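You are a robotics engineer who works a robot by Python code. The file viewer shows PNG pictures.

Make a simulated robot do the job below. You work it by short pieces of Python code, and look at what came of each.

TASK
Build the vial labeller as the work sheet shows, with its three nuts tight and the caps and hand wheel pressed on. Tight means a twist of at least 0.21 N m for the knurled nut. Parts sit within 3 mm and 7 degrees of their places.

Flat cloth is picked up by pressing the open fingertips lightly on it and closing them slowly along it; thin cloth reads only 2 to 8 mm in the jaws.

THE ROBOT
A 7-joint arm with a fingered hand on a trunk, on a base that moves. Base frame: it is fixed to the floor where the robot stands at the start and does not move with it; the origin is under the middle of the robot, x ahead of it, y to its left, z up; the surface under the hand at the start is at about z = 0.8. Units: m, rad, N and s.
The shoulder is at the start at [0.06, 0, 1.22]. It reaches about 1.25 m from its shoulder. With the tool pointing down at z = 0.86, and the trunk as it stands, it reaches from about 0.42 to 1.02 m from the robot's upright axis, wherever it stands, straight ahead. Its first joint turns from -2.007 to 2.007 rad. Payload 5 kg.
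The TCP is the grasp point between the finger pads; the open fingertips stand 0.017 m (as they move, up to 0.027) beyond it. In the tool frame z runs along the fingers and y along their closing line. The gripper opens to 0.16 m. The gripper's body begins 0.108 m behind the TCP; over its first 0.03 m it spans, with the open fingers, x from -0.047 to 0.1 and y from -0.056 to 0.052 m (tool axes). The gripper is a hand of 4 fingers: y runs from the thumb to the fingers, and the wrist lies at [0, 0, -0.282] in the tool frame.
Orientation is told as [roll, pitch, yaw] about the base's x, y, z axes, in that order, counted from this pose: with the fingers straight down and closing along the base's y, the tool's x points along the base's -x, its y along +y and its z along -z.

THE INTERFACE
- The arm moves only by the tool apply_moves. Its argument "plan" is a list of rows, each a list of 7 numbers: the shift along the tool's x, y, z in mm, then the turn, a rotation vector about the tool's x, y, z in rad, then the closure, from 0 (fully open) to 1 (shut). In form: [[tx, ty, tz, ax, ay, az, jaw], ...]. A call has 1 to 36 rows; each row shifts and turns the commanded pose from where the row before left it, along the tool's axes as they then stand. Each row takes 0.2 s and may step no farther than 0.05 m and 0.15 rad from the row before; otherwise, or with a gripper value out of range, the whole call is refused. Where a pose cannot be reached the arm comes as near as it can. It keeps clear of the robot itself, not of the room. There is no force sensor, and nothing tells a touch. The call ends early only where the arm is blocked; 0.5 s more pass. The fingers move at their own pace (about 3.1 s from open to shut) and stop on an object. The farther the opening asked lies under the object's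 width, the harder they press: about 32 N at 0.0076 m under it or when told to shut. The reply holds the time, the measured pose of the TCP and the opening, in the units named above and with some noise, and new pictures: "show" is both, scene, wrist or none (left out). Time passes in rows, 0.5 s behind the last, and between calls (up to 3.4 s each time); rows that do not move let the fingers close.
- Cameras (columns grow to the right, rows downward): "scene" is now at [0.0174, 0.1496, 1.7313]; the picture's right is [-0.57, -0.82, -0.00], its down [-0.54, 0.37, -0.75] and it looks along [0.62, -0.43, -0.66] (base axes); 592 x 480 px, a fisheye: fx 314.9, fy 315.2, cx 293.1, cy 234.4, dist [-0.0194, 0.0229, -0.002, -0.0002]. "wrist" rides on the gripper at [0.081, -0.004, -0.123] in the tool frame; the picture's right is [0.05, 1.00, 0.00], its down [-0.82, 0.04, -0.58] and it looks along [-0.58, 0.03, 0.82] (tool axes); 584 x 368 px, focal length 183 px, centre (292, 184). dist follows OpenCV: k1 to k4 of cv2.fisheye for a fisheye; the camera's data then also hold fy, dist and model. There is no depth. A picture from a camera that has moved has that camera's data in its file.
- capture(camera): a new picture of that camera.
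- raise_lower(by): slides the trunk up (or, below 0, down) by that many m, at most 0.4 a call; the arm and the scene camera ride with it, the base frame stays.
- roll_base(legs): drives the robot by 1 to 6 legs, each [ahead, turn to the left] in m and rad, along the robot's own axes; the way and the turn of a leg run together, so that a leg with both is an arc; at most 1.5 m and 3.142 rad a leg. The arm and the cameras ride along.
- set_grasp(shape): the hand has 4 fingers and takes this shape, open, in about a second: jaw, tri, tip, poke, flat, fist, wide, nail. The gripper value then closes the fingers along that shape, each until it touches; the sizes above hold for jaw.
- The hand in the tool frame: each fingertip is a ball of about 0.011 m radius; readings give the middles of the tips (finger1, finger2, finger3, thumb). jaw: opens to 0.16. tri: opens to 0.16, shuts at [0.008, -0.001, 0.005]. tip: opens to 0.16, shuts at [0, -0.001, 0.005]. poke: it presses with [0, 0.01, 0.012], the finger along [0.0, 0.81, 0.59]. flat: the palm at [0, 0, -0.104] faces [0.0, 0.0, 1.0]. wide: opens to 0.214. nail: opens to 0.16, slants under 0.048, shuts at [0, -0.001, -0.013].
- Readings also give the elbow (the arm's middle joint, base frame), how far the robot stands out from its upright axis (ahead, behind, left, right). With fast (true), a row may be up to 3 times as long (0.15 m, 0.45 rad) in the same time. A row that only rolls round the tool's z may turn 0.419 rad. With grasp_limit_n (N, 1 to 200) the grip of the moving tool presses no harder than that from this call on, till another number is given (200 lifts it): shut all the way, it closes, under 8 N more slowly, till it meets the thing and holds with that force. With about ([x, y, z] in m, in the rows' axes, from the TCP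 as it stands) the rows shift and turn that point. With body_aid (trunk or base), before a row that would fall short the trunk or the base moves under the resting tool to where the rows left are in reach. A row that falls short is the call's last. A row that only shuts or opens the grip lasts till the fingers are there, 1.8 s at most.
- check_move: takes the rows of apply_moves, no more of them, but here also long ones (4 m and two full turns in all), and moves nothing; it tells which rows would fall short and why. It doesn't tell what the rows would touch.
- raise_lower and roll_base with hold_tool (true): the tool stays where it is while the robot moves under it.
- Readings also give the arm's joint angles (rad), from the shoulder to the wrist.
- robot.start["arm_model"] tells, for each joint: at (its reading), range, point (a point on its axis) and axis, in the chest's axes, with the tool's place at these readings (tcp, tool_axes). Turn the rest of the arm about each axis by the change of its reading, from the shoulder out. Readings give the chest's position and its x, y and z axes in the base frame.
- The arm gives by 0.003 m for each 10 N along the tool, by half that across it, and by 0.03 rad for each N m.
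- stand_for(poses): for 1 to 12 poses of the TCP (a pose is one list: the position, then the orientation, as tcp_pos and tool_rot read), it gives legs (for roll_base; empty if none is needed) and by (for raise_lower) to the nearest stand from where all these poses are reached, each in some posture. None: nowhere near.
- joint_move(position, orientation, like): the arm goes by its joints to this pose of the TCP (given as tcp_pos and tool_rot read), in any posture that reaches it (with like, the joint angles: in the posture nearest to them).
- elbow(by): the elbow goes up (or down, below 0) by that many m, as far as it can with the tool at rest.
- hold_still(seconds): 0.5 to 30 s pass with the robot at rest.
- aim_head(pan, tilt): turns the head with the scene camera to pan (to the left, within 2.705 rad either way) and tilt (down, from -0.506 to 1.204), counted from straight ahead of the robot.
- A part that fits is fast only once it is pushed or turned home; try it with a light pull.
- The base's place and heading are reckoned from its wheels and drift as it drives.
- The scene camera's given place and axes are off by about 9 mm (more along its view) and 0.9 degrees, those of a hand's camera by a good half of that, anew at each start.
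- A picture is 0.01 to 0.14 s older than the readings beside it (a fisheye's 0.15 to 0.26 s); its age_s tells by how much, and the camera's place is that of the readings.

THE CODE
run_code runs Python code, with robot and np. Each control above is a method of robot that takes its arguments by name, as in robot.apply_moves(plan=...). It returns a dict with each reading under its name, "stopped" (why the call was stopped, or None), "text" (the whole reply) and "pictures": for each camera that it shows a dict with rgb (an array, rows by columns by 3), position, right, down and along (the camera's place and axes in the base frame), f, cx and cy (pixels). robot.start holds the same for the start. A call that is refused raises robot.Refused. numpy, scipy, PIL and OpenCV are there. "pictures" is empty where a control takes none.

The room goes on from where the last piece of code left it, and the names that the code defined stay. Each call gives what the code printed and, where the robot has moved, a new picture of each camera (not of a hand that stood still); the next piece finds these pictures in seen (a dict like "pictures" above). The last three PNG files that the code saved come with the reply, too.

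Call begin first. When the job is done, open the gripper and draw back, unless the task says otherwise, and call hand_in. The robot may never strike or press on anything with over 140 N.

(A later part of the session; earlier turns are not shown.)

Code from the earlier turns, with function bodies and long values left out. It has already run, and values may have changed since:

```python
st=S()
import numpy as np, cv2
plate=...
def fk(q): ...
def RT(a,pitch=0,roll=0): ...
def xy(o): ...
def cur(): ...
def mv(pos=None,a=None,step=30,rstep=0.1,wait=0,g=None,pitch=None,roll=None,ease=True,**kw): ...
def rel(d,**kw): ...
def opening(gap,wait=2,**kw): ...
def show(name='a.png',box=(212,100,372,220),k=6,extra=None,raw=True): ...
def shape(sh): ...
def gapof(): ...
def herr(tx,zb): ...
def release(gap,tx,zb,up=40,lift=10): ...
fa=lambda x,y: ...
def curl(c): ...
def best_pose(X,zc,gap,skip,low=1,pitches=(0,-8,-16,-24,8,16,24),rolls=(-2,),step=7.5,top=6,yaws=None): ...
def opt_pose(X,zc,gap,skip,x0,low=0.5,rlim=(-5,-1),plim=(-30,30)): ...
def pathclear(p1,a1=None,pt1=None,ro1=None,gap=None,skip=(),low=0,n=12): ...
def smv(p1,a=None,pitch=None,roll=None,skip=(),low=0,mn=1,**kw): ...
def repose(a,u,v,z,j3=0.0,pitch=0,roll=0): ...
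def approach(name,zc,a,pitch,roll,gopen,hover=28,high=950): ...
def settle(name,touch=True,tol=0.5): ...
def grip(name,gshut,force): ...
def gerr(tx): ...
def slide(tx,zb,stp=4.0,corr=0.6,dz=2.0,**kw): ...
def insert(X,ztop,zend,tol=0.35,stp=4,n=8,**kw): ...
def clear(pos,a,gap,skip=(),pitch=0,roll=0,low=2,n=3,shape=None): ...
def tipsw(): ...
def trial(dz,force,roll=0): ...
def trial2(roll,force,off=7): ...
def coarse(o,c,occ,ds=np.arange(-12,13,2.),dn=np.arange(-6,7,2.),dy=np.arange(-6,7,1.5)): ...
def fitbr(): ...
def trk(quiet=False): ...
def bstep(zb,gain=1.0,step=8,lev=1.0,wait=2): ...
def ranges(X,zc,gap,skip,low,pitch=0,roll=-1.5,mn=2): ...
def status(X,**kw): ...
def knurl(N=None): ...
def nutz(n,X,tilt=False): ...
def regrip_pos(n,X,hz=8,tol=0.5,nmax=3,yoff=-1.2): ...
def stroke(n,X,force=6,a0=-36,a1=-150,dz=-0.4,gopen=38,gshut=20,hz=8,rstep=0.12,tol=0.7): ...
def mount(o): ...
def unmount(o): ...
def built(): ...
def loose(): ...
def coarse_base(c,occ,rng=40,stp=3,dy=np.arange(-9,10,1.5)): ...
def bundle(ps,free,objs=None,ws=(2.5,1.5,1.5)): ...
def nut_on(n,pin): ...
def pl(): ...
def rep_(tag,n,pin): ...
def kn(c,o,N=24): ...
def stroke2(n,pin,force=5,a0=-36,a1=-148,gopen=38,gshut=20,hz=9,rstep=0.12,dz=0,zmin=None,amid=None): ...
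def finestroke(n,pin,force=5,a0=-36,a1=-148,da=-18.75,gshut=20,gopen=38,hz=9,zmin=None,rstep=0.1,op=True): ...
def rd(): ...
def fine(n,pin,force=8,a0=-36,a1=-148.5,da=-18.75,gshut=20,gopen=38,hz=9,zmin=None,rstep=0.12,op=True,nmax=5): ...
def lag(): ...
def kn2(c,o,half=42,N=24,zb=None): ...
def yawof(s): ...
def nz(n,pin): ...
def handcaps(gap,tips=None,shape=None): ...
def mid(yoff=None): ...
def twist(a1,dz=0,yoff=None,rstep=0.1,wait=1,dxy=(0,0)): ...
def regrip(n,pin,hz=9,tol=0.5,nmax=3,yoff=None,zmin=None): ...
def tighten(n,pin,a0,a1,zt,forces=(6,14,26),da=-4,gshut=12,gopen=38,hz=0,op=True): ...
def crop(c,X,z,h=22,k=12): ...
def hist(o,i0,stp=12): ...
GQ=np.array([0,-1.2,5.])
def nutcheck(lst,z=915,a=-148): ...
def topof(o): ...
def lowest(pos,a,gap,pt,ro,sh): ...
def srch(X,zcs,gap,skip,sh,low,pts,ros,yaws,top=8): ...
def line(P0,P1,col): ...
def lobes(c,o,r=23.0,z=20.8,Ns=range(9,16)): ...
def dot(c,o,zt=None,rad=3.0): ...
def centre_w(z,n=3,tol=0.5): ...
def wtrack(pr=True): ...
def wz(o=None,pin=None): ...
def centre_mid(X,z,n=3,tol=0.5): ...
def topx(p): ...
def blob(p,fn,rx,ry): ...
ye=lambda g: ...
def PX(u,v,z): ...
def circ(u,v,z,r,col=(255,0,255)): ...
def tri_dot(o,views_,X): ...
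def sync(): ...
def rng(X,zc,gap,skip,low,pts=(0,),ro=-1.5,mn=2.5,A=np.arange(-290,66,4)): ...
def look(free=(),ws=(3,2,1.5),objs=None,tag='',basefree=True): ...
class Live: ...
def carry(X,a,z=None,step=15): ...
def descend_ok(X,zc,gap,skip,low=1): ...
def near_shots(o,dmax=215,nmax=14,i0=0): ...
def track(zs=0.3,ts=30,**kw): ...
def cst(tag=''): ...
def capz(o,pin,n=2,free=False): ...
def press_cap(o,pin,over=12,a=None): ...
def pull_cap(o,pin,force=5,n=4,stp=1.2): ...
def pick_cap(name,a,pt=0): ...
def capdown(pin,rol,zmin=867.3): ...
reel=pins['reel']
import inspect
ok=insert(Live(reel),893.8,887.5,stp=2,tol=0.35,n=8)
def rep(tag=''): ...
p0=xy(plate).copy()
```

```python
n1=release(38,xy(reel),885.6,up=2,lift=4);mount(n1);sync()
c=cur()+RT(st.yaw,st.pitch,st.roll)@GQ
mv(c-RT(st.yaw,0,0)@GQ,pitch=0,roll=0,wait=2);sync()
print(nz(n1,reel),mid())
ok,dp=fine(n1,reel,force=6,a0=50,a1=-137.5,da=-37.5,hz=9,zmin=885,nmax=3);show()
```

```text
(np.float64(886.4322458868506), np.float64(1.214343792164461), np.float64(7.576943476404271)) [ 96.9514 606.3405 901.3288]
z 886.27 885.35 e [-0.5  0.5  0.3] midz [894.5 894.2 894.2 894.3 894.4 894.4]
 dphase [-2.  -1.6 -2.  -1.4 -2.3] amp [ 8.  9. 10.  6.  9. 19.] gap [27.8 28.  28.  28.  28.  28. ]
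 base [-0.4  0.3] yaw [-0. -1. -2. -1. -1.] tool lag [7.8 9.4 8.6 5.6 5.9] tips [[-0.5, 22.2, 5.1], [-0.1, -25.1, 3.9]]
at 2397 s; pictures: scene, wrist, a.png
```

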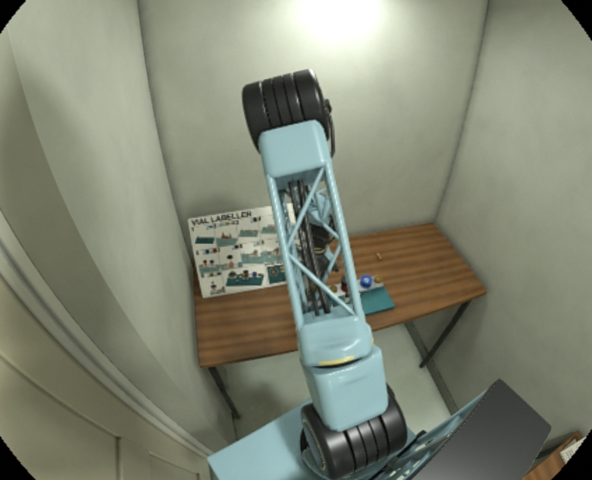

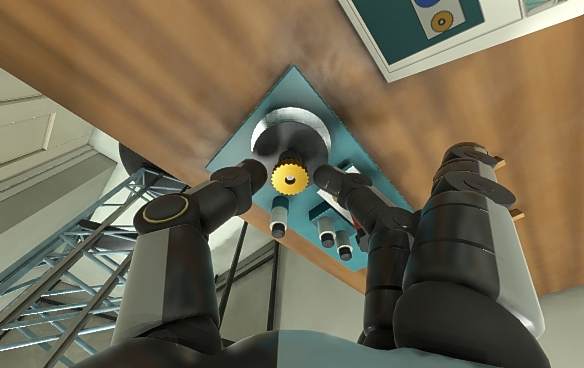

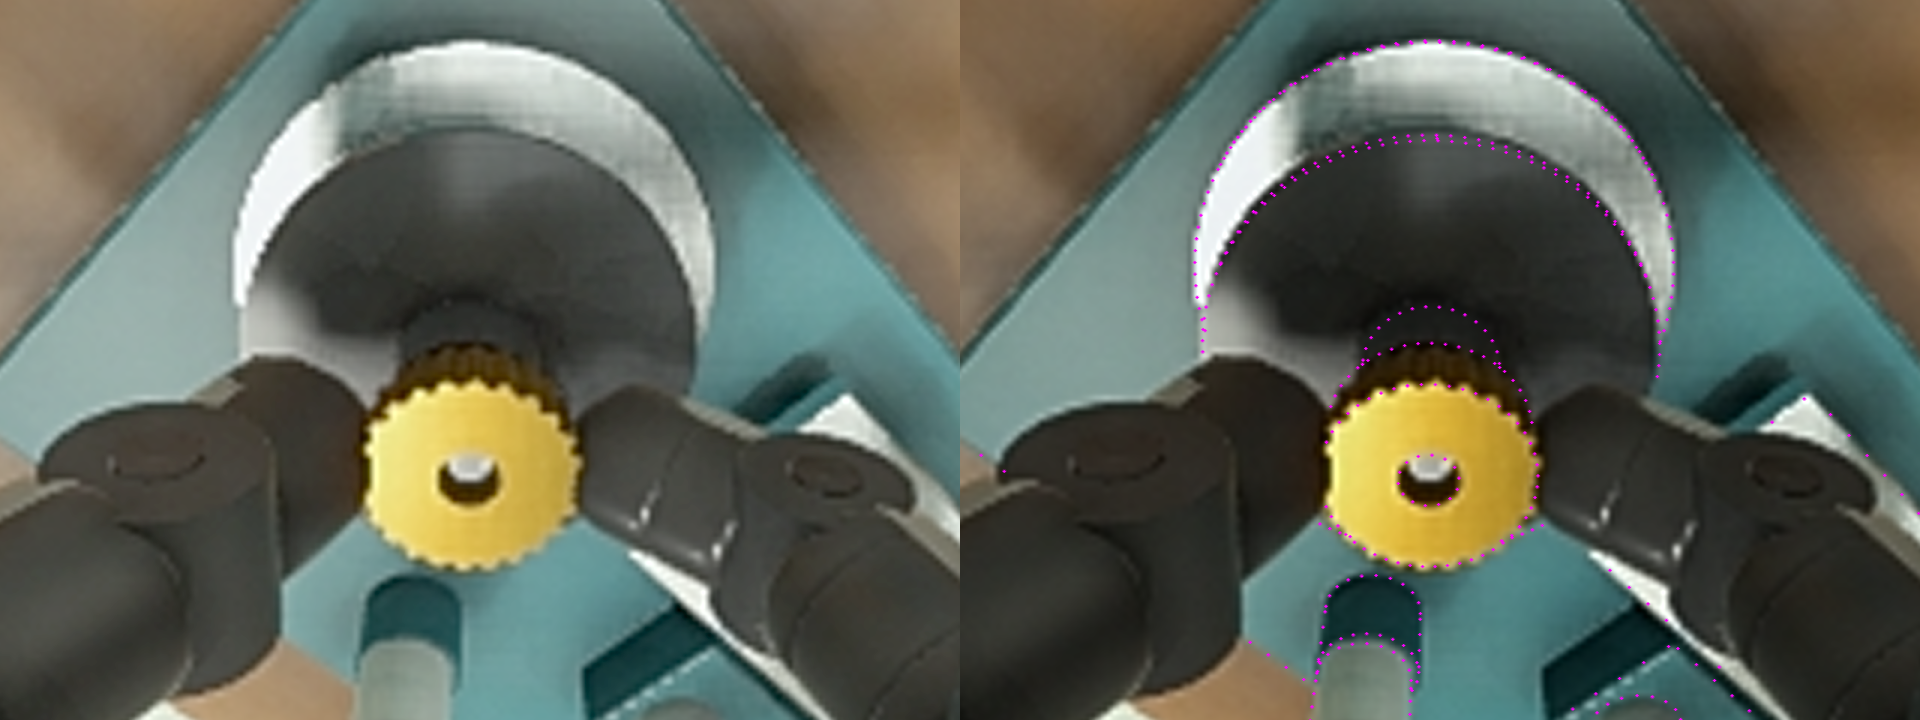

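```python
for i in range(4):
    ok,dp=fine(n1,reel,force=6,a0=50,a1=-137.5,da=-37.5,hz=9,zmin=885,nmax=3)
    if not ok or np.sum(np.abs(dp+1.85)>1.0)>=2: break
show()
```

```text
z 885.87 884.83 e [ 0.6  0.  -0.1] midz [894.7 894.8 894.6 894.4 895.  894.5]
 dphase [-1.4 -2.3 -2.1  3.1 -3. ] amp [ 6.  9.  8.  7.  8. 19.] gap [25.4 24.8 24.6 24.4 24.4 24.4]
 base [-0.1 -0.4] yaw [ 1. -1. -0. -0. -0.] tool lag [ 8.8  9.6 12.7 12.9 12.7] tips [[0.7, 22.2, 6.2], [-0.1, -24.7, 4.6]]
at 2414 s; pictures: scene, wrist, a.png
```

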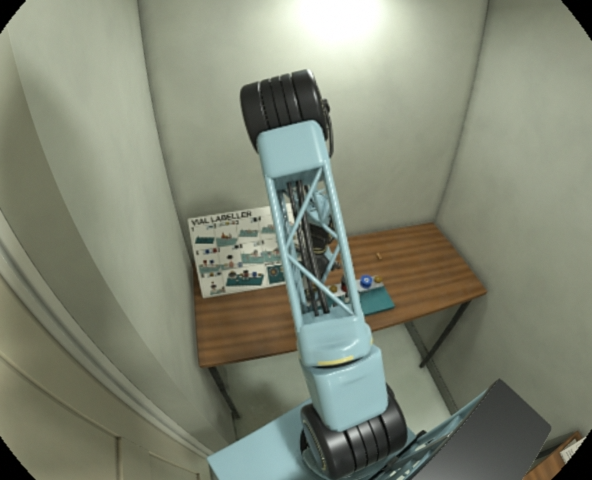

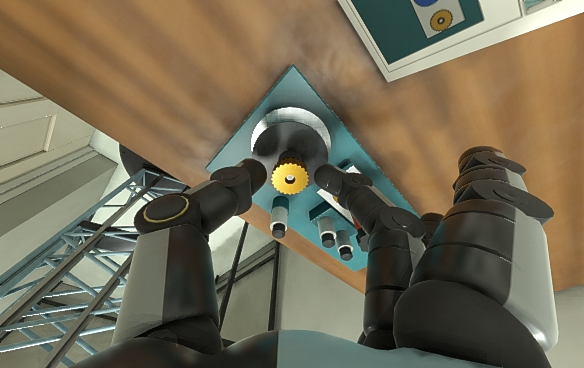

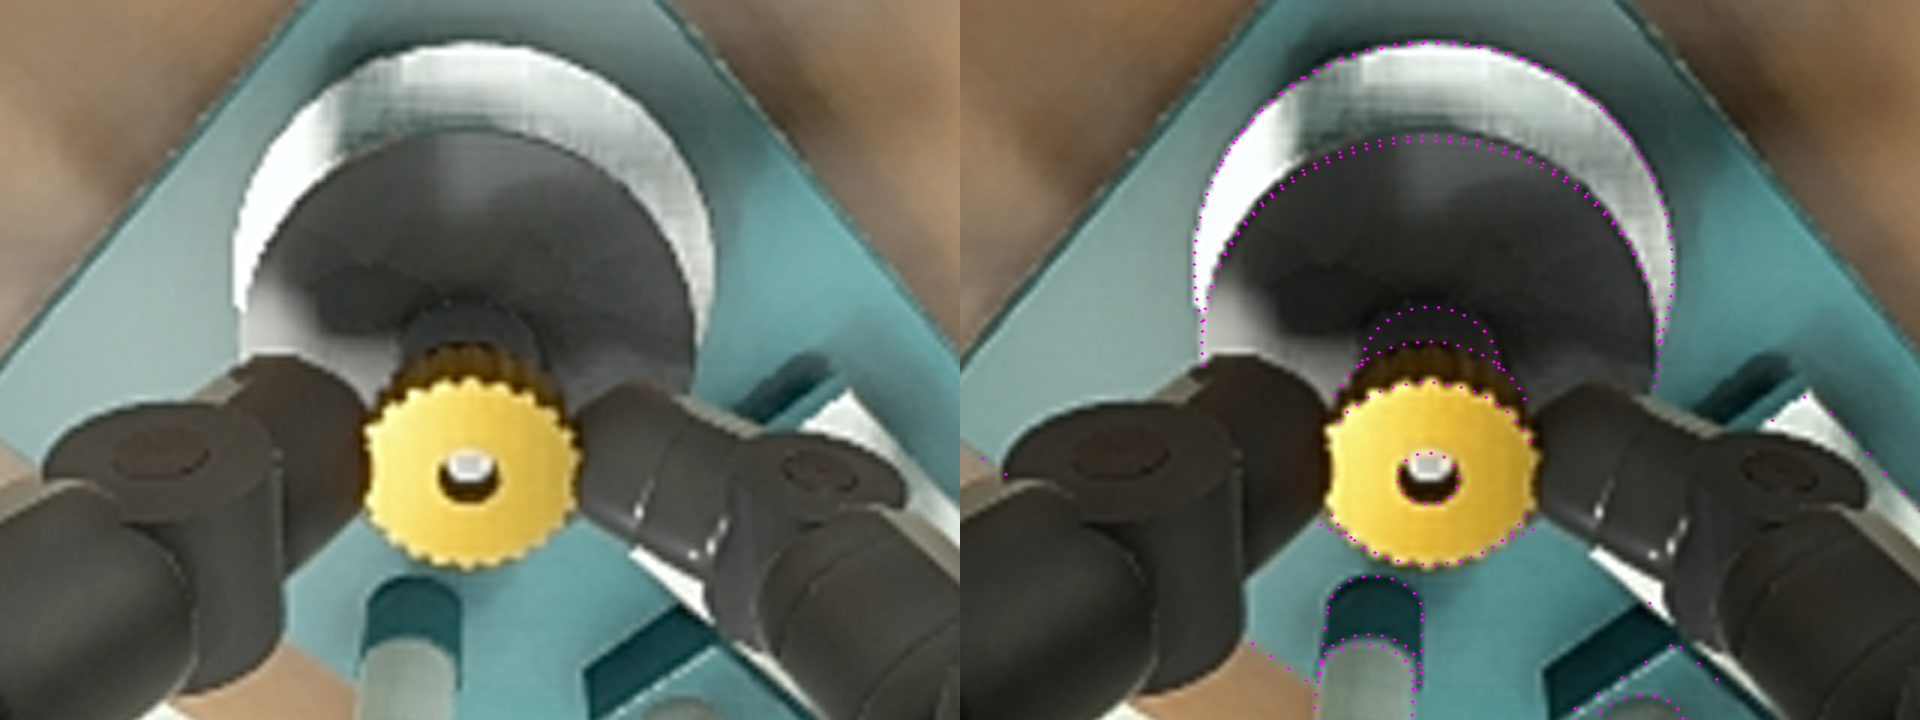

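```python
for i in range(4):
    ok,dp=fine(n1,reel,force=7,a0=50,a1=-137.5,da=-18.75,hz=9,zmin=885,nmax=3)
    if not ok or np.sum(np.abs(dp)<0.5)>=3: break
show()
```

```text
z 885.31 884.23 e [-1.  -0.2 -0.6] midz [894.6 894.1 894.  894.1 893.8 894.1 894.5 894.  893.8 893.8 894.2]
 dphase [-0.4 -1.5 -1.  -1.3 -1.3 -1.4 -1.7 -1.5 -1.3 -1.5] amp [ 8. 10.  8. 11. 10.  8.  6.  6.  9. 12. 17.] gap [25.  25.1 25.1 24.8 24.8 24.7 24.2 24.4 24.7 24.6 24.6]
 base [0.3 0. ] yaw [-0.  0. -1. -1. -1. -2. -1.  0.  0.  0.] tool lag [14.3 14.2 11.8 12.  12.7 11.5  9.6 10.4 12.7 11.7] tips [[0.4, 20.4, 5.8], [0.1, -24.9, 3.8]]
z 884.75 883.77 e [-0.2  0.5 -0.4] midz [894.  894.1 893.9 894.  893.4 894.1 894.  894.2 894.4 894.1 894.4]
 dphase [-0.5 -0.7 -1.1 -1.2 -1.5 -1.5 -1.5 -0.8 -1.2 -1.4] amp [10.  9.  9.  7. 10.  7.  6.  7.  7. 14. 17.] gap [24.5 24.2 25.4 25.3 25.4 25.4 25.1 24.4 24.  24.9 24. ]
 base [-0.   0.4] yaw [-0.  0.  0. -1. -2. -1. -0.  0.  1.  1.] tool lag [15.3 14.3 13.9 12.6 12.1 12.6 13.8 12.7 14.2  9.1] tips [[0.2, 22.2, 6.0], [-0.2, -24.7, 3.9]]
z 884.06 883.35 e [-0.1  0.4 -0.3] midz [892.9 893.1 892.9 892.7 892.4 892.9 893.  893.2 893.3 892.7 893.1]
 dphase [-0.2 -1.5 -1.3 -1.4 -1.5 -1.4 -1.6 -1.3 -1.7 -1.7] amp [10. 10.  8.  9.  9.  8.  6.  7.  9. 13. 17.] gap [25.9 25.1 25.2 25.2 25.2 25.2 24.9 24.9 24.8 24.9 24.9]
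 base [-0.  -0.6] yaw [-0. -0. -1. -1. -2. -1. -1. -0. -1. -1.] tool lag [10.7 10.7 15.4 15.8 14.3 14.1 13.9  9.3 15.5 15.6] tips [[0.2, 22.1, 5.7], [-0.3, -25.4, 3.4]]
z 883.57 882.53 e [-0.3  0.3  0. ] midz [892.4 892.7 892.2 892.2 892.1 892.2 892.1 892.3 892.3 891.9 892.5]
 dphase [-0.4 -1.1 -1.6 -1.1 -1.5 -1.4 -1.8 -1.  -1.8 -1.4] amp [10. 10. 10.  7. 11.  7.  4.  6.  7. 12. 14.] gap [25.1 24.7 24.5 24.5 24.4 24.4 24.4 24.4 24.4 24.4 24.4]
 base [-0.1  0.2] yaw [ 1.  1.  1.  0.  1. -0. -0.  1.  1. -0.] tool lag [13.3 15.6 15.3 14.8 14.  15.1 17.5 11.5 16.2 16.8] tips [[0.1, 21.1, 5.5], [0.3, -25.0, 4.4]]
at 2495 s; pictures: scene, wrist, a.png
```

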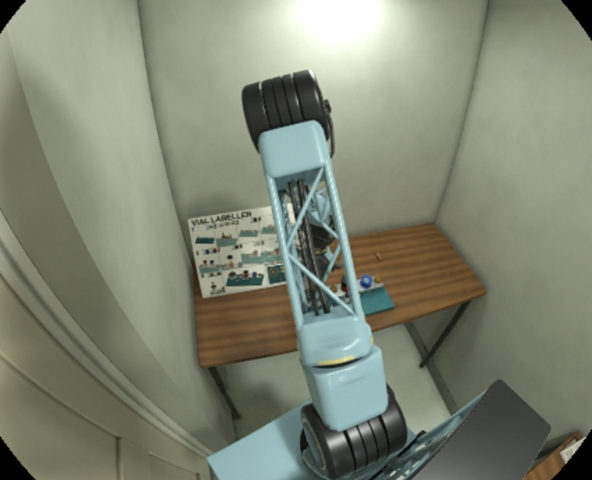

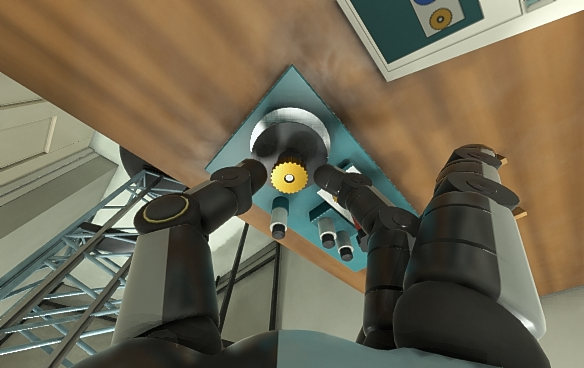

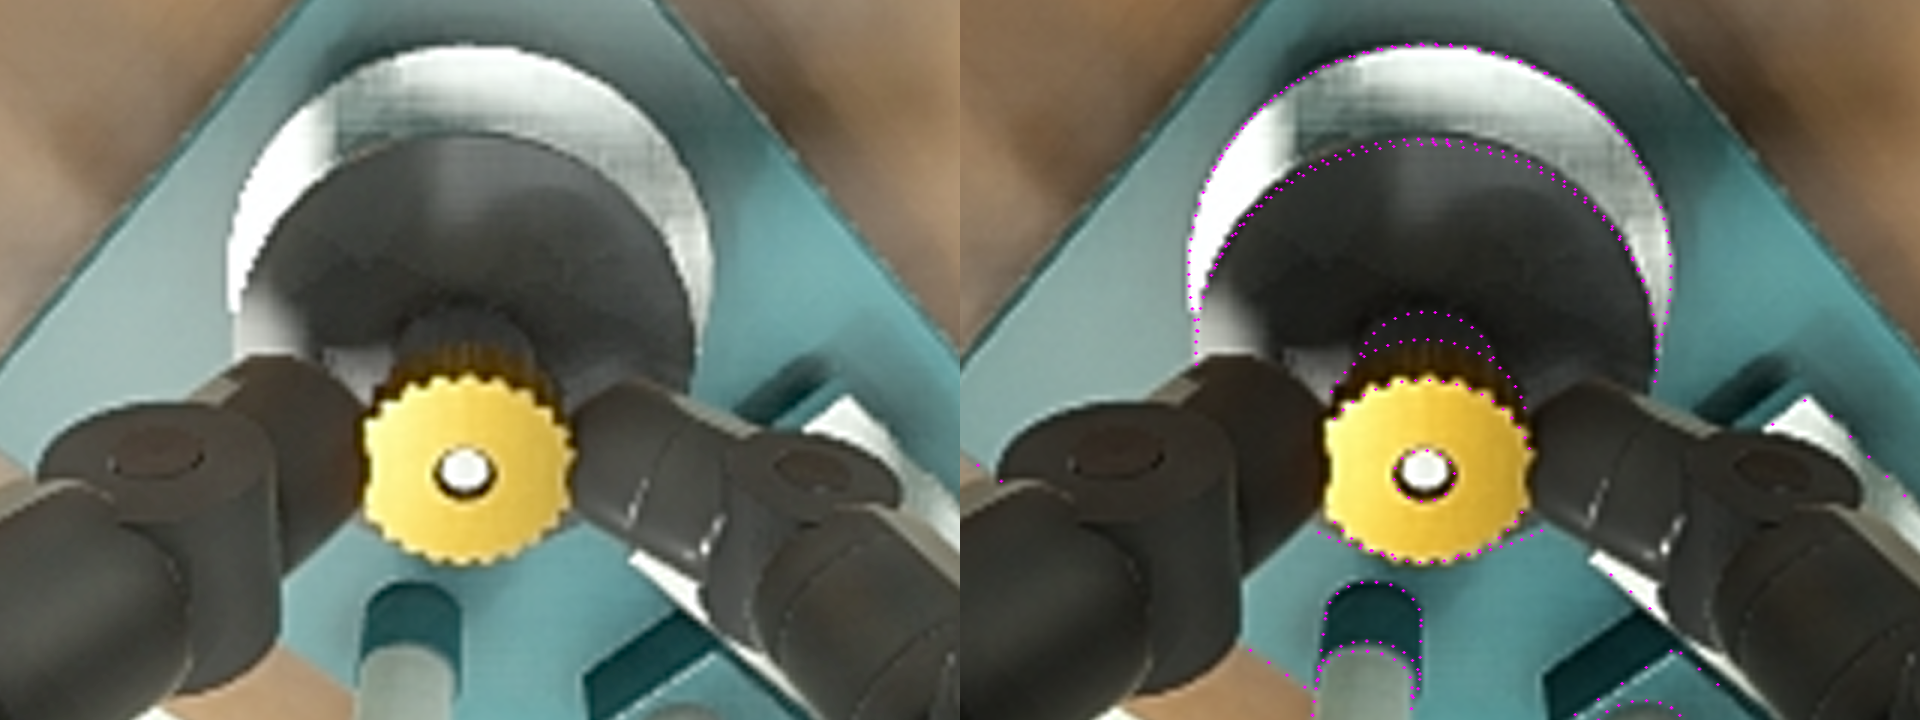

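```python
for i in range(3):
    ok,dp=fine(n1,reel,force=7,a0=50,a1=-137.5,da=-18.75,hz=9,zmin=885,nmax=3)
    if not ok or np.sum(np.abs(dp+1.4)>0.8)>=3: break
show()
```

```text
z 882.90 882.09 e [0.4 0.3 0.1] midz [891.6 891.2 891.8 891.7 891.7 891.8 891.8 892.4 891.9 891.8 891.8]
 dphase [-0.1 -1.3 -1.3 -1.4 -1.4 -1.  -1.2 -1.7 -1.4 -1.5] amp [ 8.  8.  7.  9.  7.  6.  4.  4.  8. 15. 13.] gap [24.9 24.7 24.  24.  23.4 23.3 23.1 22.5 23.  23.  22.9]
 base [-0.   0.4] yaw [-0. -1. -2. -2. -1. -0.  0. -0.  0. -0.] tool lag [17.8 19.  19.4 18.6 19.9 22.1 15.3 20.9 18.1 18. ] tips [[0.3, 22.3, 7.4], [0.2, -25.0, 3.9]]
z 882.66 881.91 e [ 0.2 -0.5 -0.1] midz [891.3 891.  891.3 891.  890.8 891.2 891.3 891.7 891.7 891.3 892. ]
 dphase [-0.2 -1.4 -0.8  0.1 -0.6  2.4 -0.2 -0.8 -0.2 -2.3] amp [ 5.  5.  6.  6.  5.  7.  3.  3.  6. 14. 15.] gap [25.2 24.6 24.6 24.4 24.4 24.4 24.7 24.2 23.7 23.7 23.6]
 base [-0.3 -0.4] yaw [ 0. -1. -0. -1. -2. -0. -0. -1. -1. -0.] tool lag [18.1 19.8 17.7 13.6 10.7 17.5 13.8 10.3 13.  18.7] tips [[-0.6, 22.3, 5.9], [0.7, -25.1, 4.4]]
at 2535 s; pictures: scene, wrist, a.png
```

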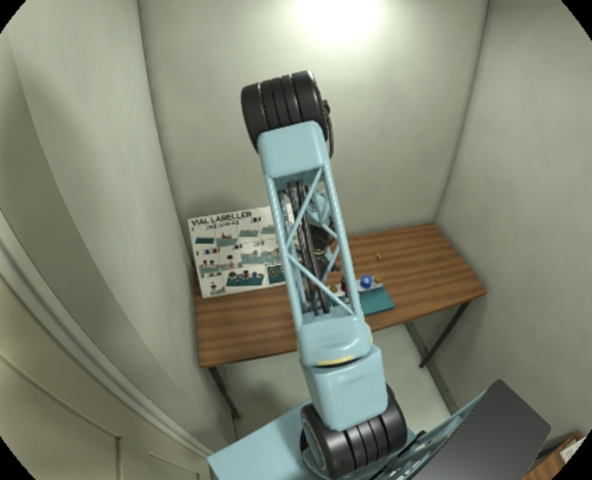

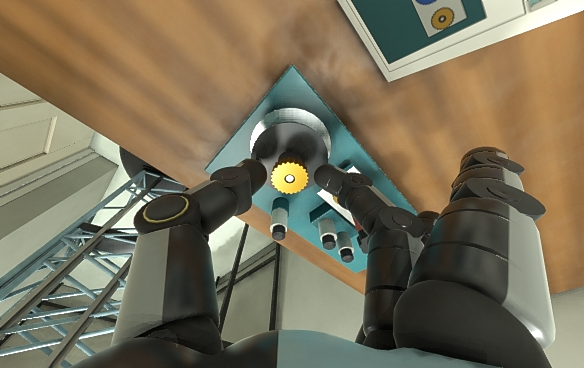

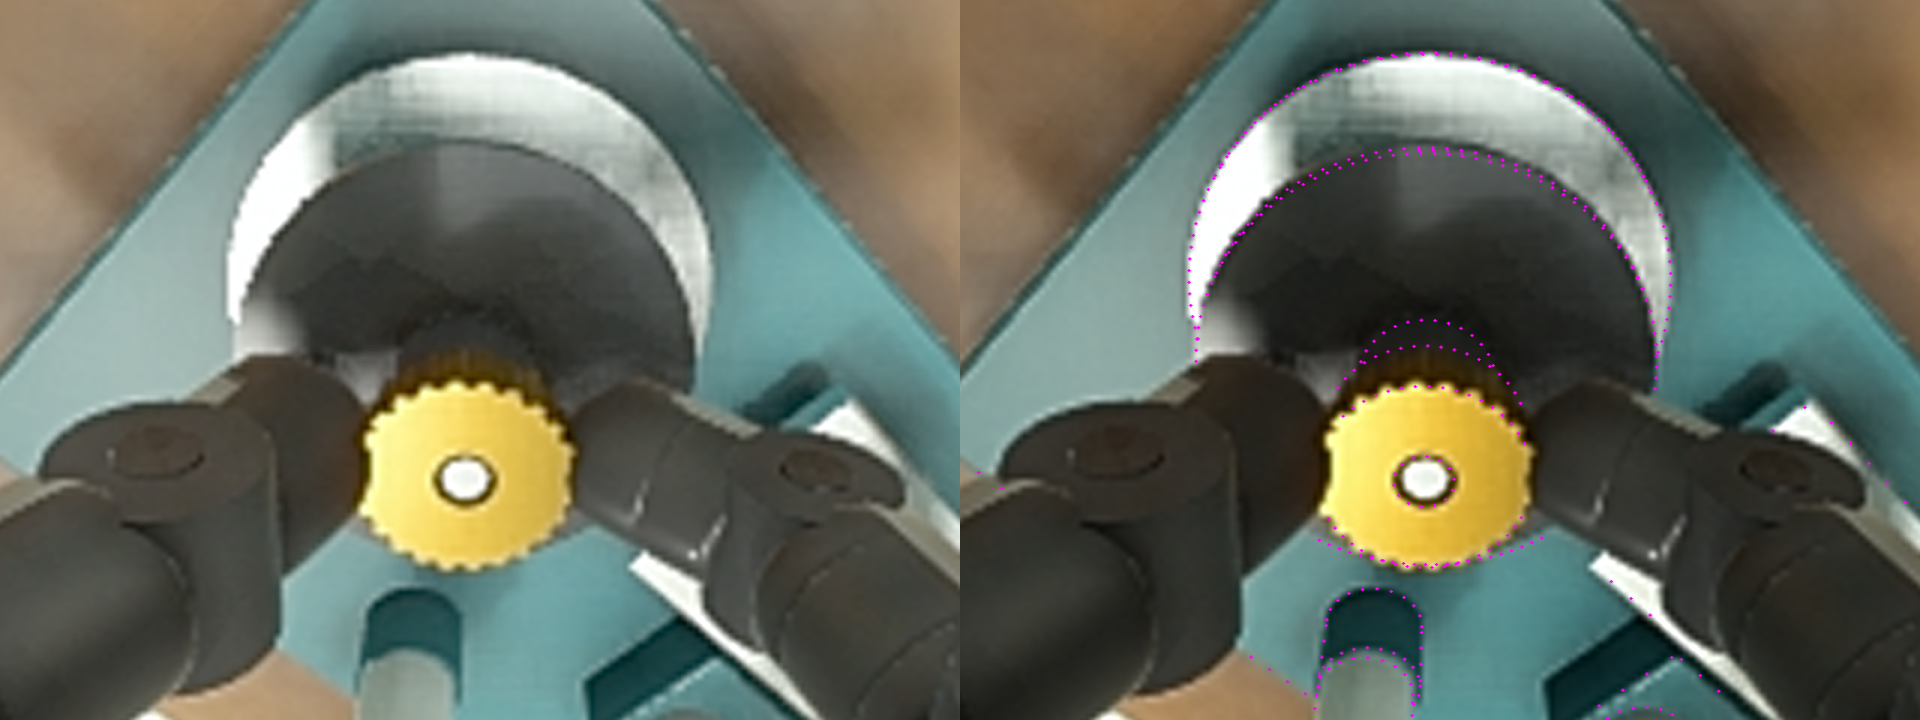

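```python
for i in range(2):
    ok,dp=fine(n1,reel,force=11,a0=50,a1=-137.5,da=-18.75,hz=9,zmin=885,nmax=3,gshut=15)
    if not ok or np.sum(np.abs(dp)<0.6)>=7: break
show();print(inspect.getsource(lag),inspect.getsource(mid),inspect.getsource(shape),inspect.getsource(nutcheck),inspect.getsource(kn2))
```

```text
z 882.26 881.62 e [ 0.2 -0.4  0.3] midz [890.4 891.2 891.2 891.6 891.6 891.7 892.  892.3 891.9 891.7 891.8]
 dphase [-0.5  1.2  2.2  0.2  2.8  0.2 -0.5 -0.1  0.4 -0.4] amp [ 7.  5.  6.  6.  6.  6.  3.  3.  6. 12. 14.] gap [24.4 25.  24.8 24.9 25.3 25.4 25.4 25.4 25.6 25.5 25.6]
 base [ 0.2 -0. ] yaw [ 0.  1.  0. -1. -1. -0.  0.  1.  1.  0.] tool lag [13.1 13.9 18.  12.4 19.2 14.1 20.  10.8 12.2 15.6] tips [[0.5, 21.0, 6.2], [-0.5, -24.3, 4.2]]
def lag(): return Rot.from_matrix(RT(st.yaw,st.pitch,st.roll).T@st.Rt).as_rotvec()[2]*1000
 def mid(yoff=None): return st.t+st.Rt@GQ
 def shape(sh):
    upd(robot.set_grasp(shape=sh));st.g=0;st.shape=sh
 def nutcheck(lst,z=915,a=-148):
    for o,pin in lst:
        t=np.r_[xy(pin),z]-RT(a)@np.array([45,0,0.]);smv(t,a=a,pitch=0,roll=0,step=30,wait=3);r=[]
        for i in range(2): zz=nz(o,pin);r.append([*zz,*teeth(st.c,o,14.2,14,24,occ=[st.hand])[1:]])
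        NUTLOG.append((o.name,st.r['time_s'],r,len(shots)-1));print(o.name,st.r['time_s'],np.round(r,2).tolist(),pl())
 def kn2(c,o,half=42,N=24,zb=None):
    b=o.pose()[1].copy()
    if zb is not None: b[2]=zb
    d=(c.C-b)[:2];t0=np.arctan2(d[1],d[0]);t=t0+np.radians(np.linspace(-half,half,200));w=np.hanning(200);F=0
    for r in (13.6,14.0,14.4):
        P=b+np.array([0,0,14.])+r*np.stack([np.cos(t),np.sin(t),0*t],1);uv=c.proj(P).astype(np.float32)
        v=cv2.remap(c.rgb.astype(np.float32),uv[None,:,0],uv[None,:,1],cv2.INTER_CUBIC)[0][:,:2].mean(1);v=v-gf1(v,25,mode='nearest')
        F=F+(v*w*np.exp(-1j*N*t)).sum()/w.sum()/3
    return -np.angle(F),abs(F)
at 2557 s; pictures: scene, wrist, a.png
```

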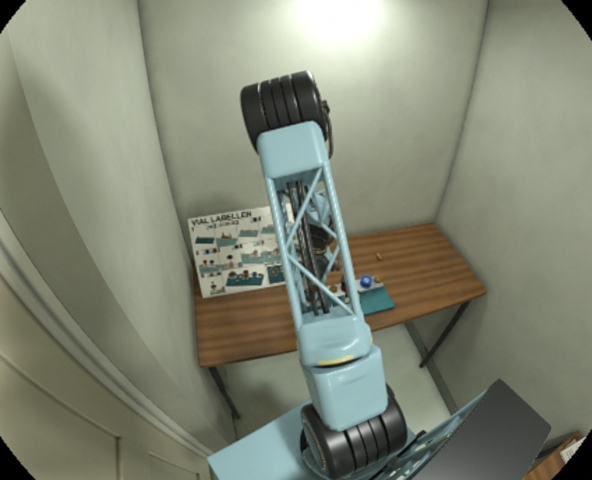

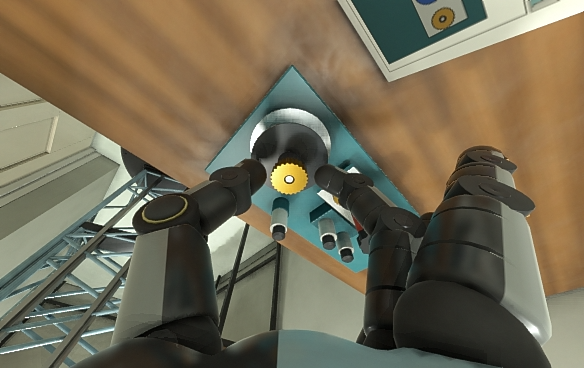

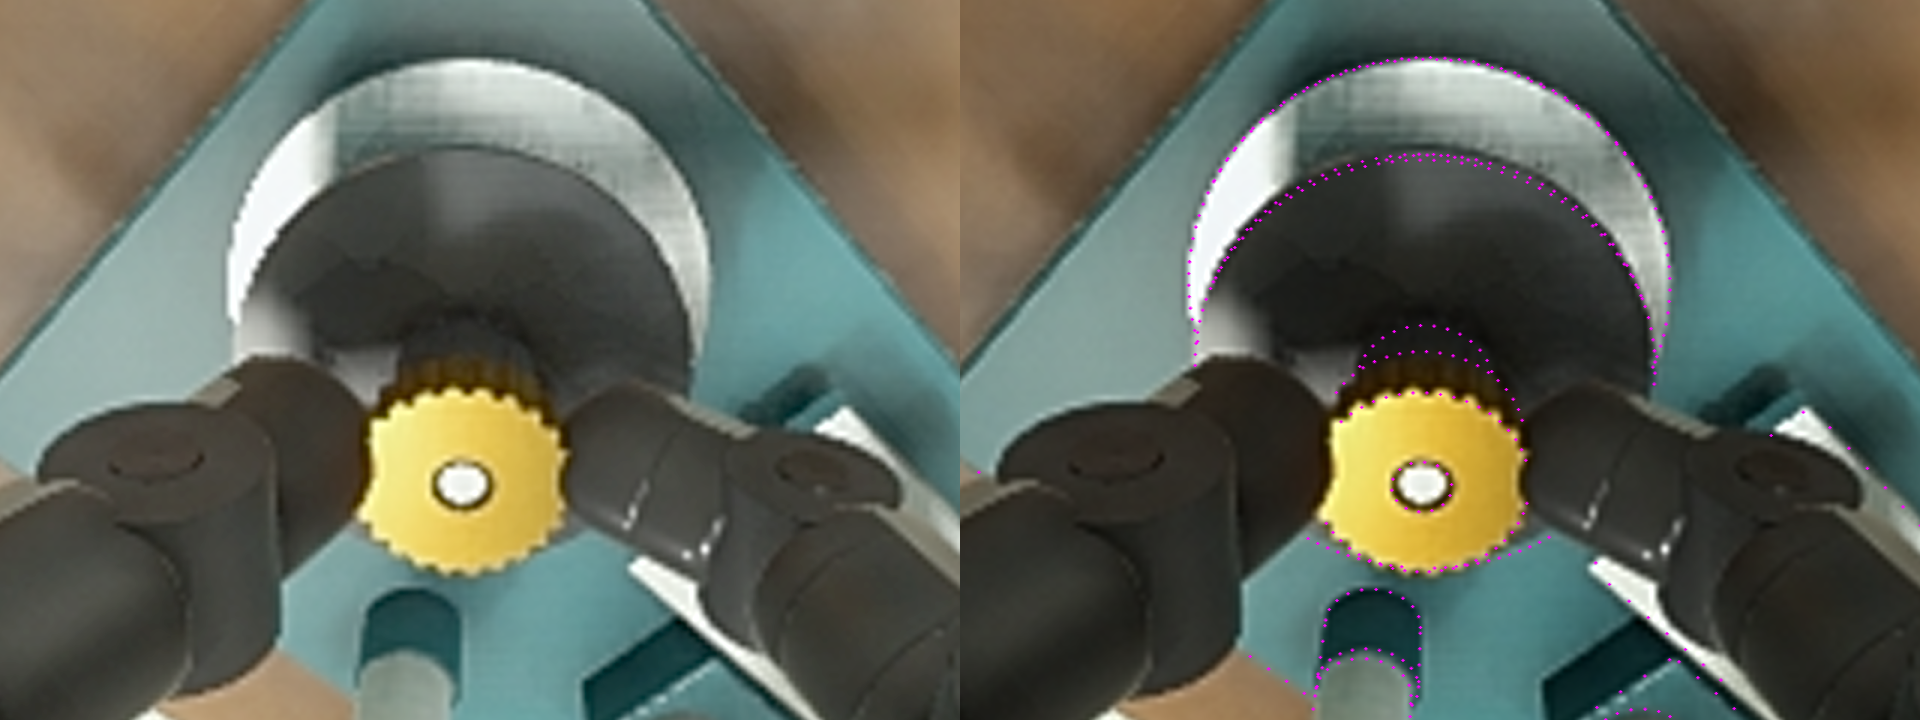

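```python
sync();rel([0,0,65],step=10,wait=1)
twist(-96,rstep=0.14,wait=0)
opening(160,wait=2);shape('tri');opening(40,wait=3,grasp_limit_n=7);GQ[:]=[12,-1.5,5];sync()
print(np.round(np.array(st.r['fingertips'])*1000,1))
for a in (-80,-96,-116,-136,-145):
    t=np.r_[xy(reel),890.5]-RT(a)@GQ;print(a,clear(t,a,40,['nut1','disc','roll','reeld','reel'],0,0,2))
t=np.r_[xy(reel),925]-RT(st.yaw)@GQ;mv(t,step=10,wait=2);sync();print(nz(n1,reel),mid(),xy(reel),lag());show()
```

```text
[[ 29.4  31.1   7.2]
 [  0.8  29.9   5.8]
 [-30.2 123.8 -14.9]
 [ -0.4 -32.5   3.8]]
-80 [('sheet', 25.8), ('cap3', 41.9), ('rol1', 43.9)]
-96 [('sheet', 29.5), ('bossR', 44.8), ('cap3', 44.9)]
-116 [('sheet', 35.3), ('wheel', 41.6), ('nut3', 43.1)]
-136 [('wheel', 7.4), ('red', 22.2), ('orange', 24.9)]
-145 [('wheel', -7.0), ('orange', 12.7), ('red', 15.6)]
(np.float64(881.7140529573086), np.float64(1.9343740204069504), np.float64(7.3618538193249625)) [ 96.0378 605.2389 925.0015] [ 95.987  604.9657] 15.415636082648971
at 2570 s; pictures: scene, wrist, a.png
```

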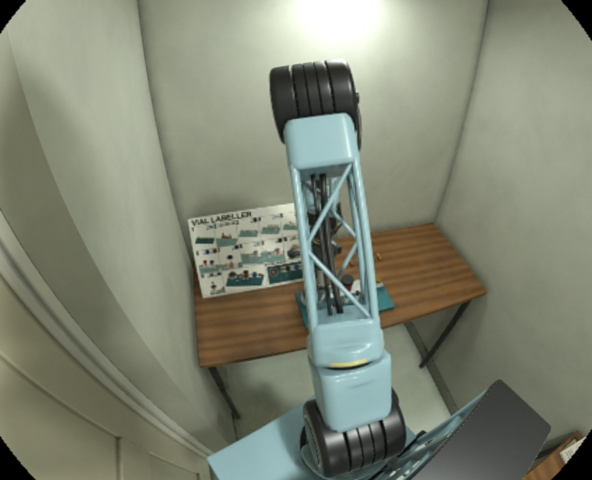

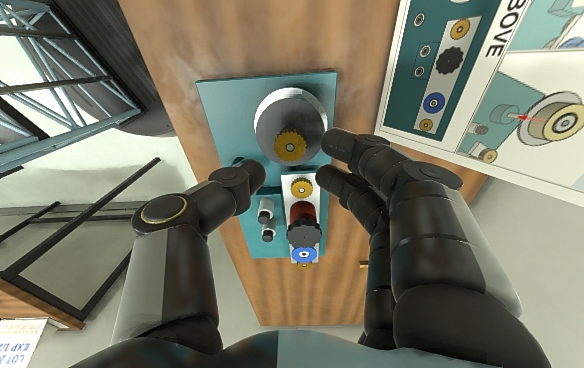

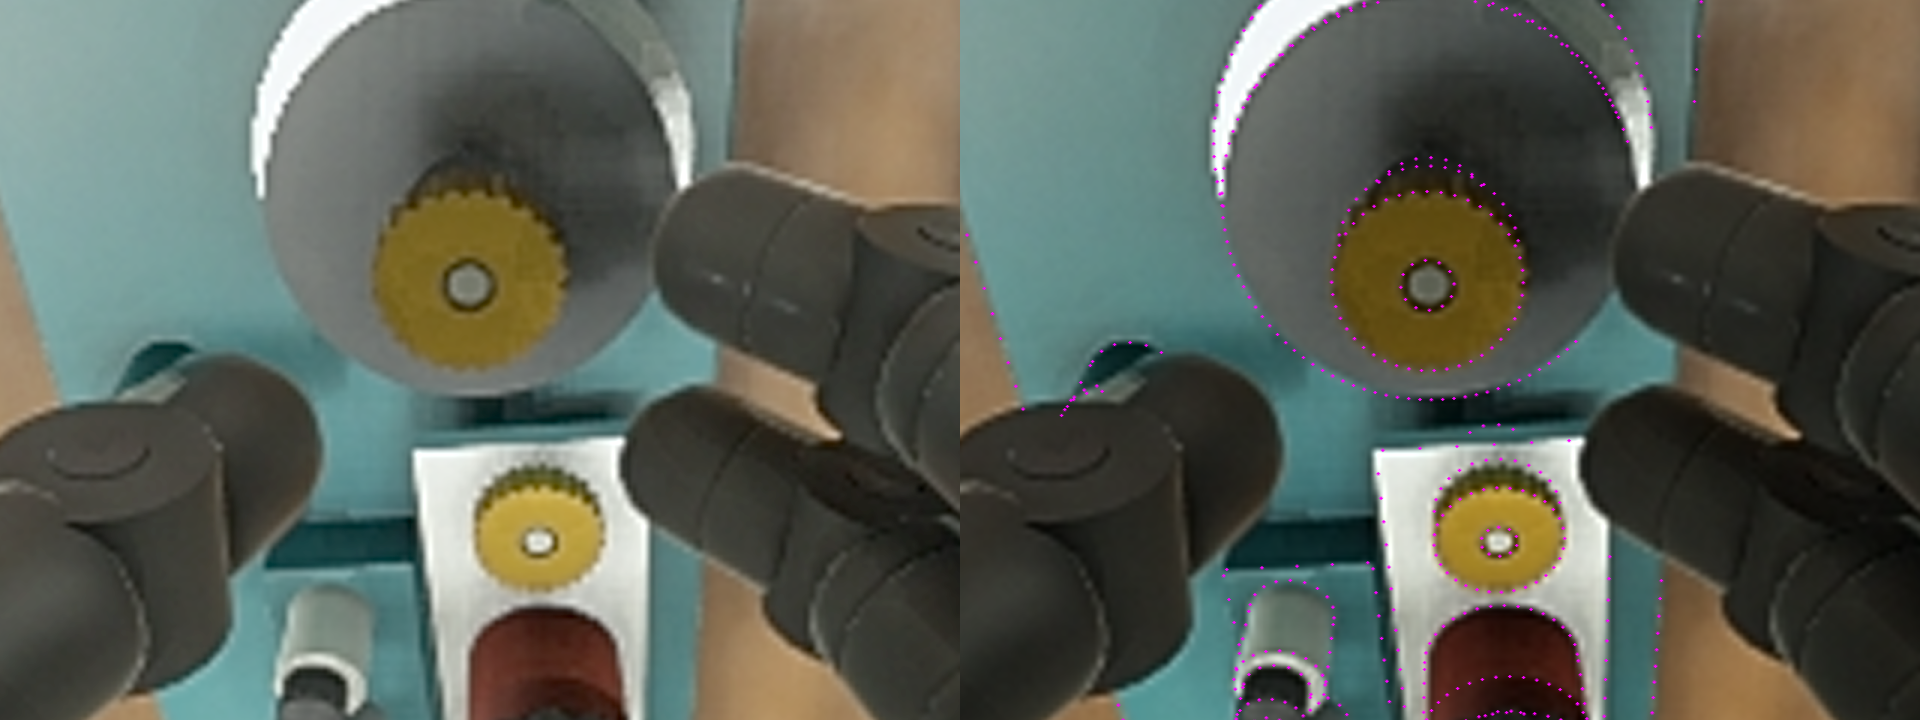

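```python
tighten(n1,reel,-88,-124,890.5,forces=(7,14,22),gshut=0)
```

```text
open a -88 ph 1.64 amp 3 midz 890.7 e [-0.   0.4] gap 40.8 lag 15.9 d [1.5 0.9 0.2] base [-0.   0.2] 0 tips [ 31.1   7.2  29.9   5.8 -32.5   3.8]
 F7 a -88 ph 1.59 amp 0 midz 890.5 e [ 0.2 -0.3] gap 16.2 lag 16.2 d [1.3 0.3 0.4] base [-0.   0.1] 0 tips [ 14.2   5.6  18.2   5.7 -23.3   3.8]
 F14 a -88 ph 2.03 amp 1 midz 890.5 e [ 0.4 -0.4] gap 15.4 lag 16.5 d [1.1 0.3 0.4] base [0.  0.1] 1 tips [ 12.9   6.3  16.7   6.  -22.1   4.8]
 F22 a -88 ph 1.00 amp 1 midz 890.4 e [ 0.4 -0.3] gap 14.7 lag 16.8 d [1.  0.4 0.5] base [0.1 0. ] 0 tips [ 12.1   5.8  16.7   6.  -22.1   4.8]
  a -92 ph 0.93 amp 2 midz 890.3 e [0.4 0.1] gap 14.1 lag 16.3 d [0.9 0.7 0.7] base [0.2 0.1] -0 tips [ 12.1   5.8  16.7   6.  -22.3   4. ]
  a -96 ph 1.16 amp 1 midz 890.4 e [ 1.  -0.4] gap 14.2 lag 6.6 d [0.2 0.3 0.8] base [0.3 0.1] 1 tips [ 12.1   5.8  16.7   6.  -22.3   4. ]
  a -100 ph 1.29 amp 1 midz 890.7 e [ 1.6 -0.7] gap 14.0 lag 11.5 d [-0.5  0.1  0.6] base [0.3 0.1] 0 tips [ 12.1   5.8  15.3   6.8 -22.3   4. ]
  a -104 ph 1.45 amp 2 midz 890.6 e [ 1.9 -0.9] gap 13.7 lag 11.1 d [-0.6  0.1  0.4] base [0.1 0.1] 0 tips [ 12.1   5.8  14.6   5.  -22.3   4. ]
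  a -108 ph 0.55 amp 6 midz 890.7 e [ 2.2 -0.9] gap 13.8 lag 6.4 d [-1.   0.3  0.3] base [0.2 0.1] -0 tips [ 12.1   5.8  14.6   5.  -22.3   4. ]
  a -112 ph -1.23 amp 5 midz 890.7 e [ 2.  -0.9] gap 14.0 lag 9.3 d [-0.9  0.2  0.1] base [0.3 0.2] -1 tips [ 12.1   5.8  14.6   5.  -22.3   4. ]
  a -116 ph -2.08 amp 7 midz 890.4 e [ 2.2 -0.9] gap 13.9 lag 4.5 d [-1.1  0.5  0.3] base [0.3 0.1] -1 tips [ 12.1   5.8  14.6   5.  -22.3   4. ]
  a -120 ph 2.81 amp 3 midz 890.4 e [ 2.  -0.8] gap 13.9 lag 6.3 d [-0.9  0.8  0.4] base [ 0.3 -0.1] -1 tips [ 12.1   5.8  14.6   5.  -22.3   4. ]
  a -124 ph 1.86 amp 6 midz 890.3 e [ 1.6 -0.6] gap 13.9 lag 5.3 d [-0.6  0.7  0.6] base [0.4 0.1] -2 tips [ 12.1   5.8  14.5   5.8 -22.3   4. ]
 open a -124 ph 2.53 amp 5 midz 891.2 e [-0.  -0.7] gap 39.4 lag 16.1 d [ 0.8 -0.1 -0.3] base [0.4 0. ] -1 tips [ 28.8   5.4  29.7   5.9 -32.    4.3]
at 2588 s; pictures: scene, wrist, a.png
```

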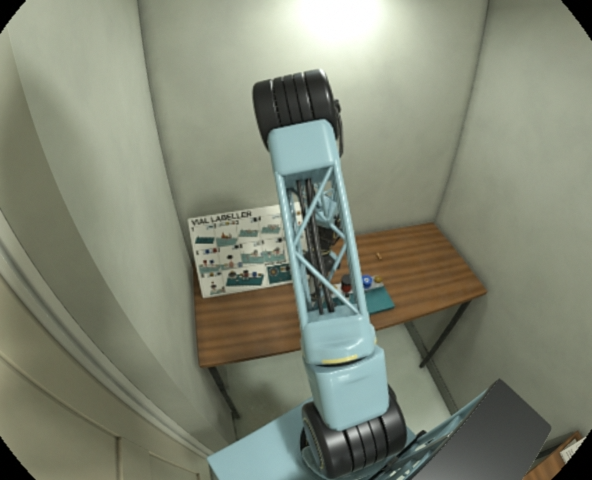

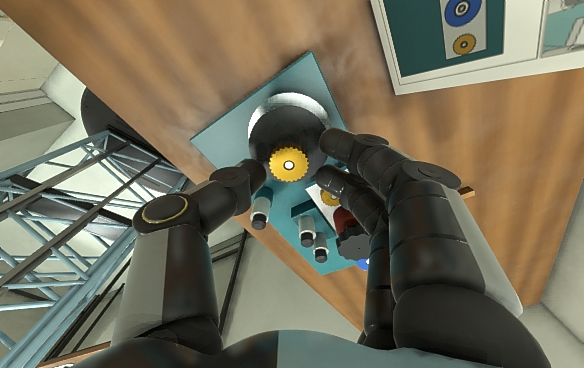

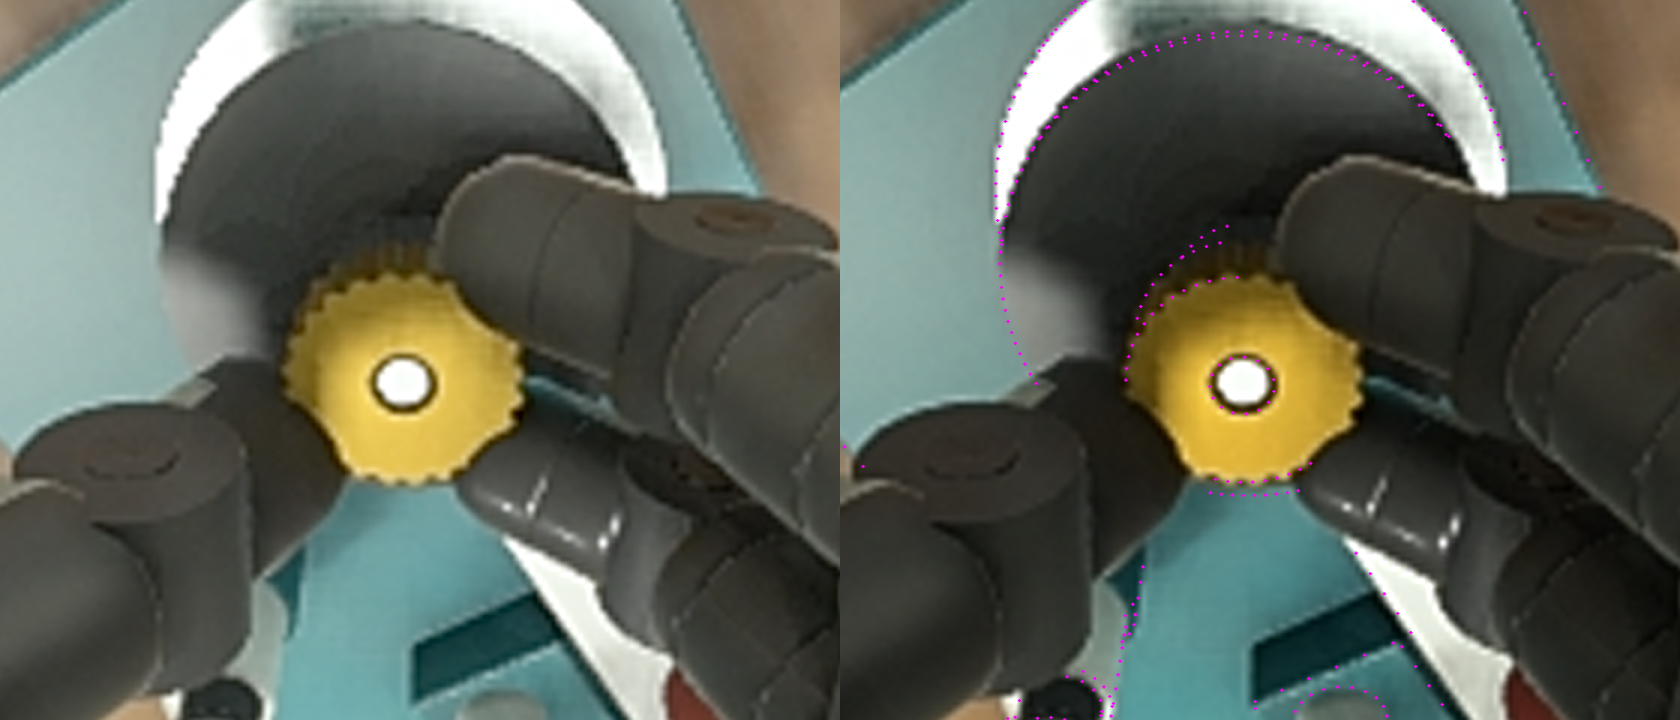

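```python
tighten(n1,reel,-88,-124,890.5,forces=(7,14,24),gshut=0)
```

```text
open a -88 ph 2.21 amp 1 midz 890.7 e [-0.3  0.3] gap 39.4 lag 16.3 d [ 0.7 -0.1  0.5] base [-0.3  0.2] 1 tips [ 28.8   5.4  29.7   5.9 -32.    4.3]
 F7 a -88 ph 0.28 amp 0 midz 890.5 e [-0.4  0.3] gap 17.5 lag 17.3 d [ 0.7 -0.1  0.6] base [-0.2  0.2] 1 tips [ 13.    5.7  19.5   6.2 -22.6   4.3]
 F14 a -88 ph -2.43 amp 0 midz 890.6 e [-0.4  0.2] gap 15.7 lag 19.8 d [ 0.6 -0.1  0.6] base [-0.2  0.1] 1 tips [ 12.2   6.5  19.    5.9 -21.9   4.5]
 F24 a -88 ph -1.97 amp 1 midz 890.3 e [-0.2  0.2] gap 15.0 lag 21.0 d [0.4 0.  0.8] base [-0.2  0.1] 1 tips [ 10.7   5.5  17.2   6.2 -21.9   4.5]
  a -92 ph 2.40 amp 1 midz 890.2 e [-0.1  0.1] gap 14.7 lag 13.8 d [ 0.3 -0.3  1.1] base [-0.1  0.2] 1 tips [ 10.6   6.3  17.2   6.2 -21.9   4.5]
  a -96 ph 2.40 amp 1 midz 890.1 e [-0.3  0.1] gap 14.0 lag 10.0 d [ 0.7 -0.4  1.4] base [-0.3  0.2] 1 tips [ 10.6   6.3  17.1   6.4 -20.7   3.7]
  a -100 ph 2.18 amp 5 midz 890.5 e [-0.1  0.1] gap 14.0 lag 10.6 d [ 0.5 -0.3  1.2] base [-0.2  0.2] 1 tips [ 10.6   6.3  16.7   5.4 -20.7   3.7]
  a -104 ph 1.78 amp 4 midz 890.2 e [-0.3  0.2] gap 14.0 lag 4.2 d [ 0.8 -0.4  1.4] base [-0.3  0.2] 1 tips [  9.4   5.   16.7   5.4 -20.7   3.7]
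  a -108 ph 0.47 amp 5 midz 890.4 e [-0.4  0.3] gap 14.0 lag 4.2 d [ 0.8 -0.4  1.5] base [-0.2  0.1] 0 tips [  9.4   5.   16.7   5.4 -20.7   3.7]
  a -112 ph -0.84 amp 4 midz 890.3 e [-0.6  0.3] gap 14.0 lag 4.4 d [ 1.  -0.5  1.7] base [-0.3  0.1] -1 tips [  9.4   5.   18.3   5.3 -20.7   3.7]
  a -116 ph -2.18 amp 8 midz 890.3 e [-0.3  0.4] gap 14.0 lag 3.9 d [ 0.8 -0.3  1.9] base [-0.2  0. ] -0 tips [  9.4   5.   18.6   5.6 -20.7   3.7]
  a -120 ph 2.64 amp 4 midz 890.6 e [-0.6  0.6] gap 13.7 lag 2.8 d [ 1.2 -0.2  1.8] base [-0.3 -0.2] -0 tips [  8.7   5.9  18.6   5.6 -20.7   3.7]
  a -124 ph 1.34 amp 4 midz 890.4 e [-0.8  0.6] gap 13.8 lag -1.9 d [ 1.3 -0.4  1.8] base [-0.2 -0.1] -0 tips [  8.7   5.9  18.6   5.6 -20.7   3.7]
 open a -124 ph 1.82 amp 11 midz 891.8 e [-1.5 -0.1] gap 39.2 lag 16.9 d [ 1.5 -1.2  0.5] base [-0.2 -0. ] 0 tips [ 29.7   6.6  29.9   5.8 -31.9   3.3]
at 2609 s; pictures: scene, wrist, a.png
```

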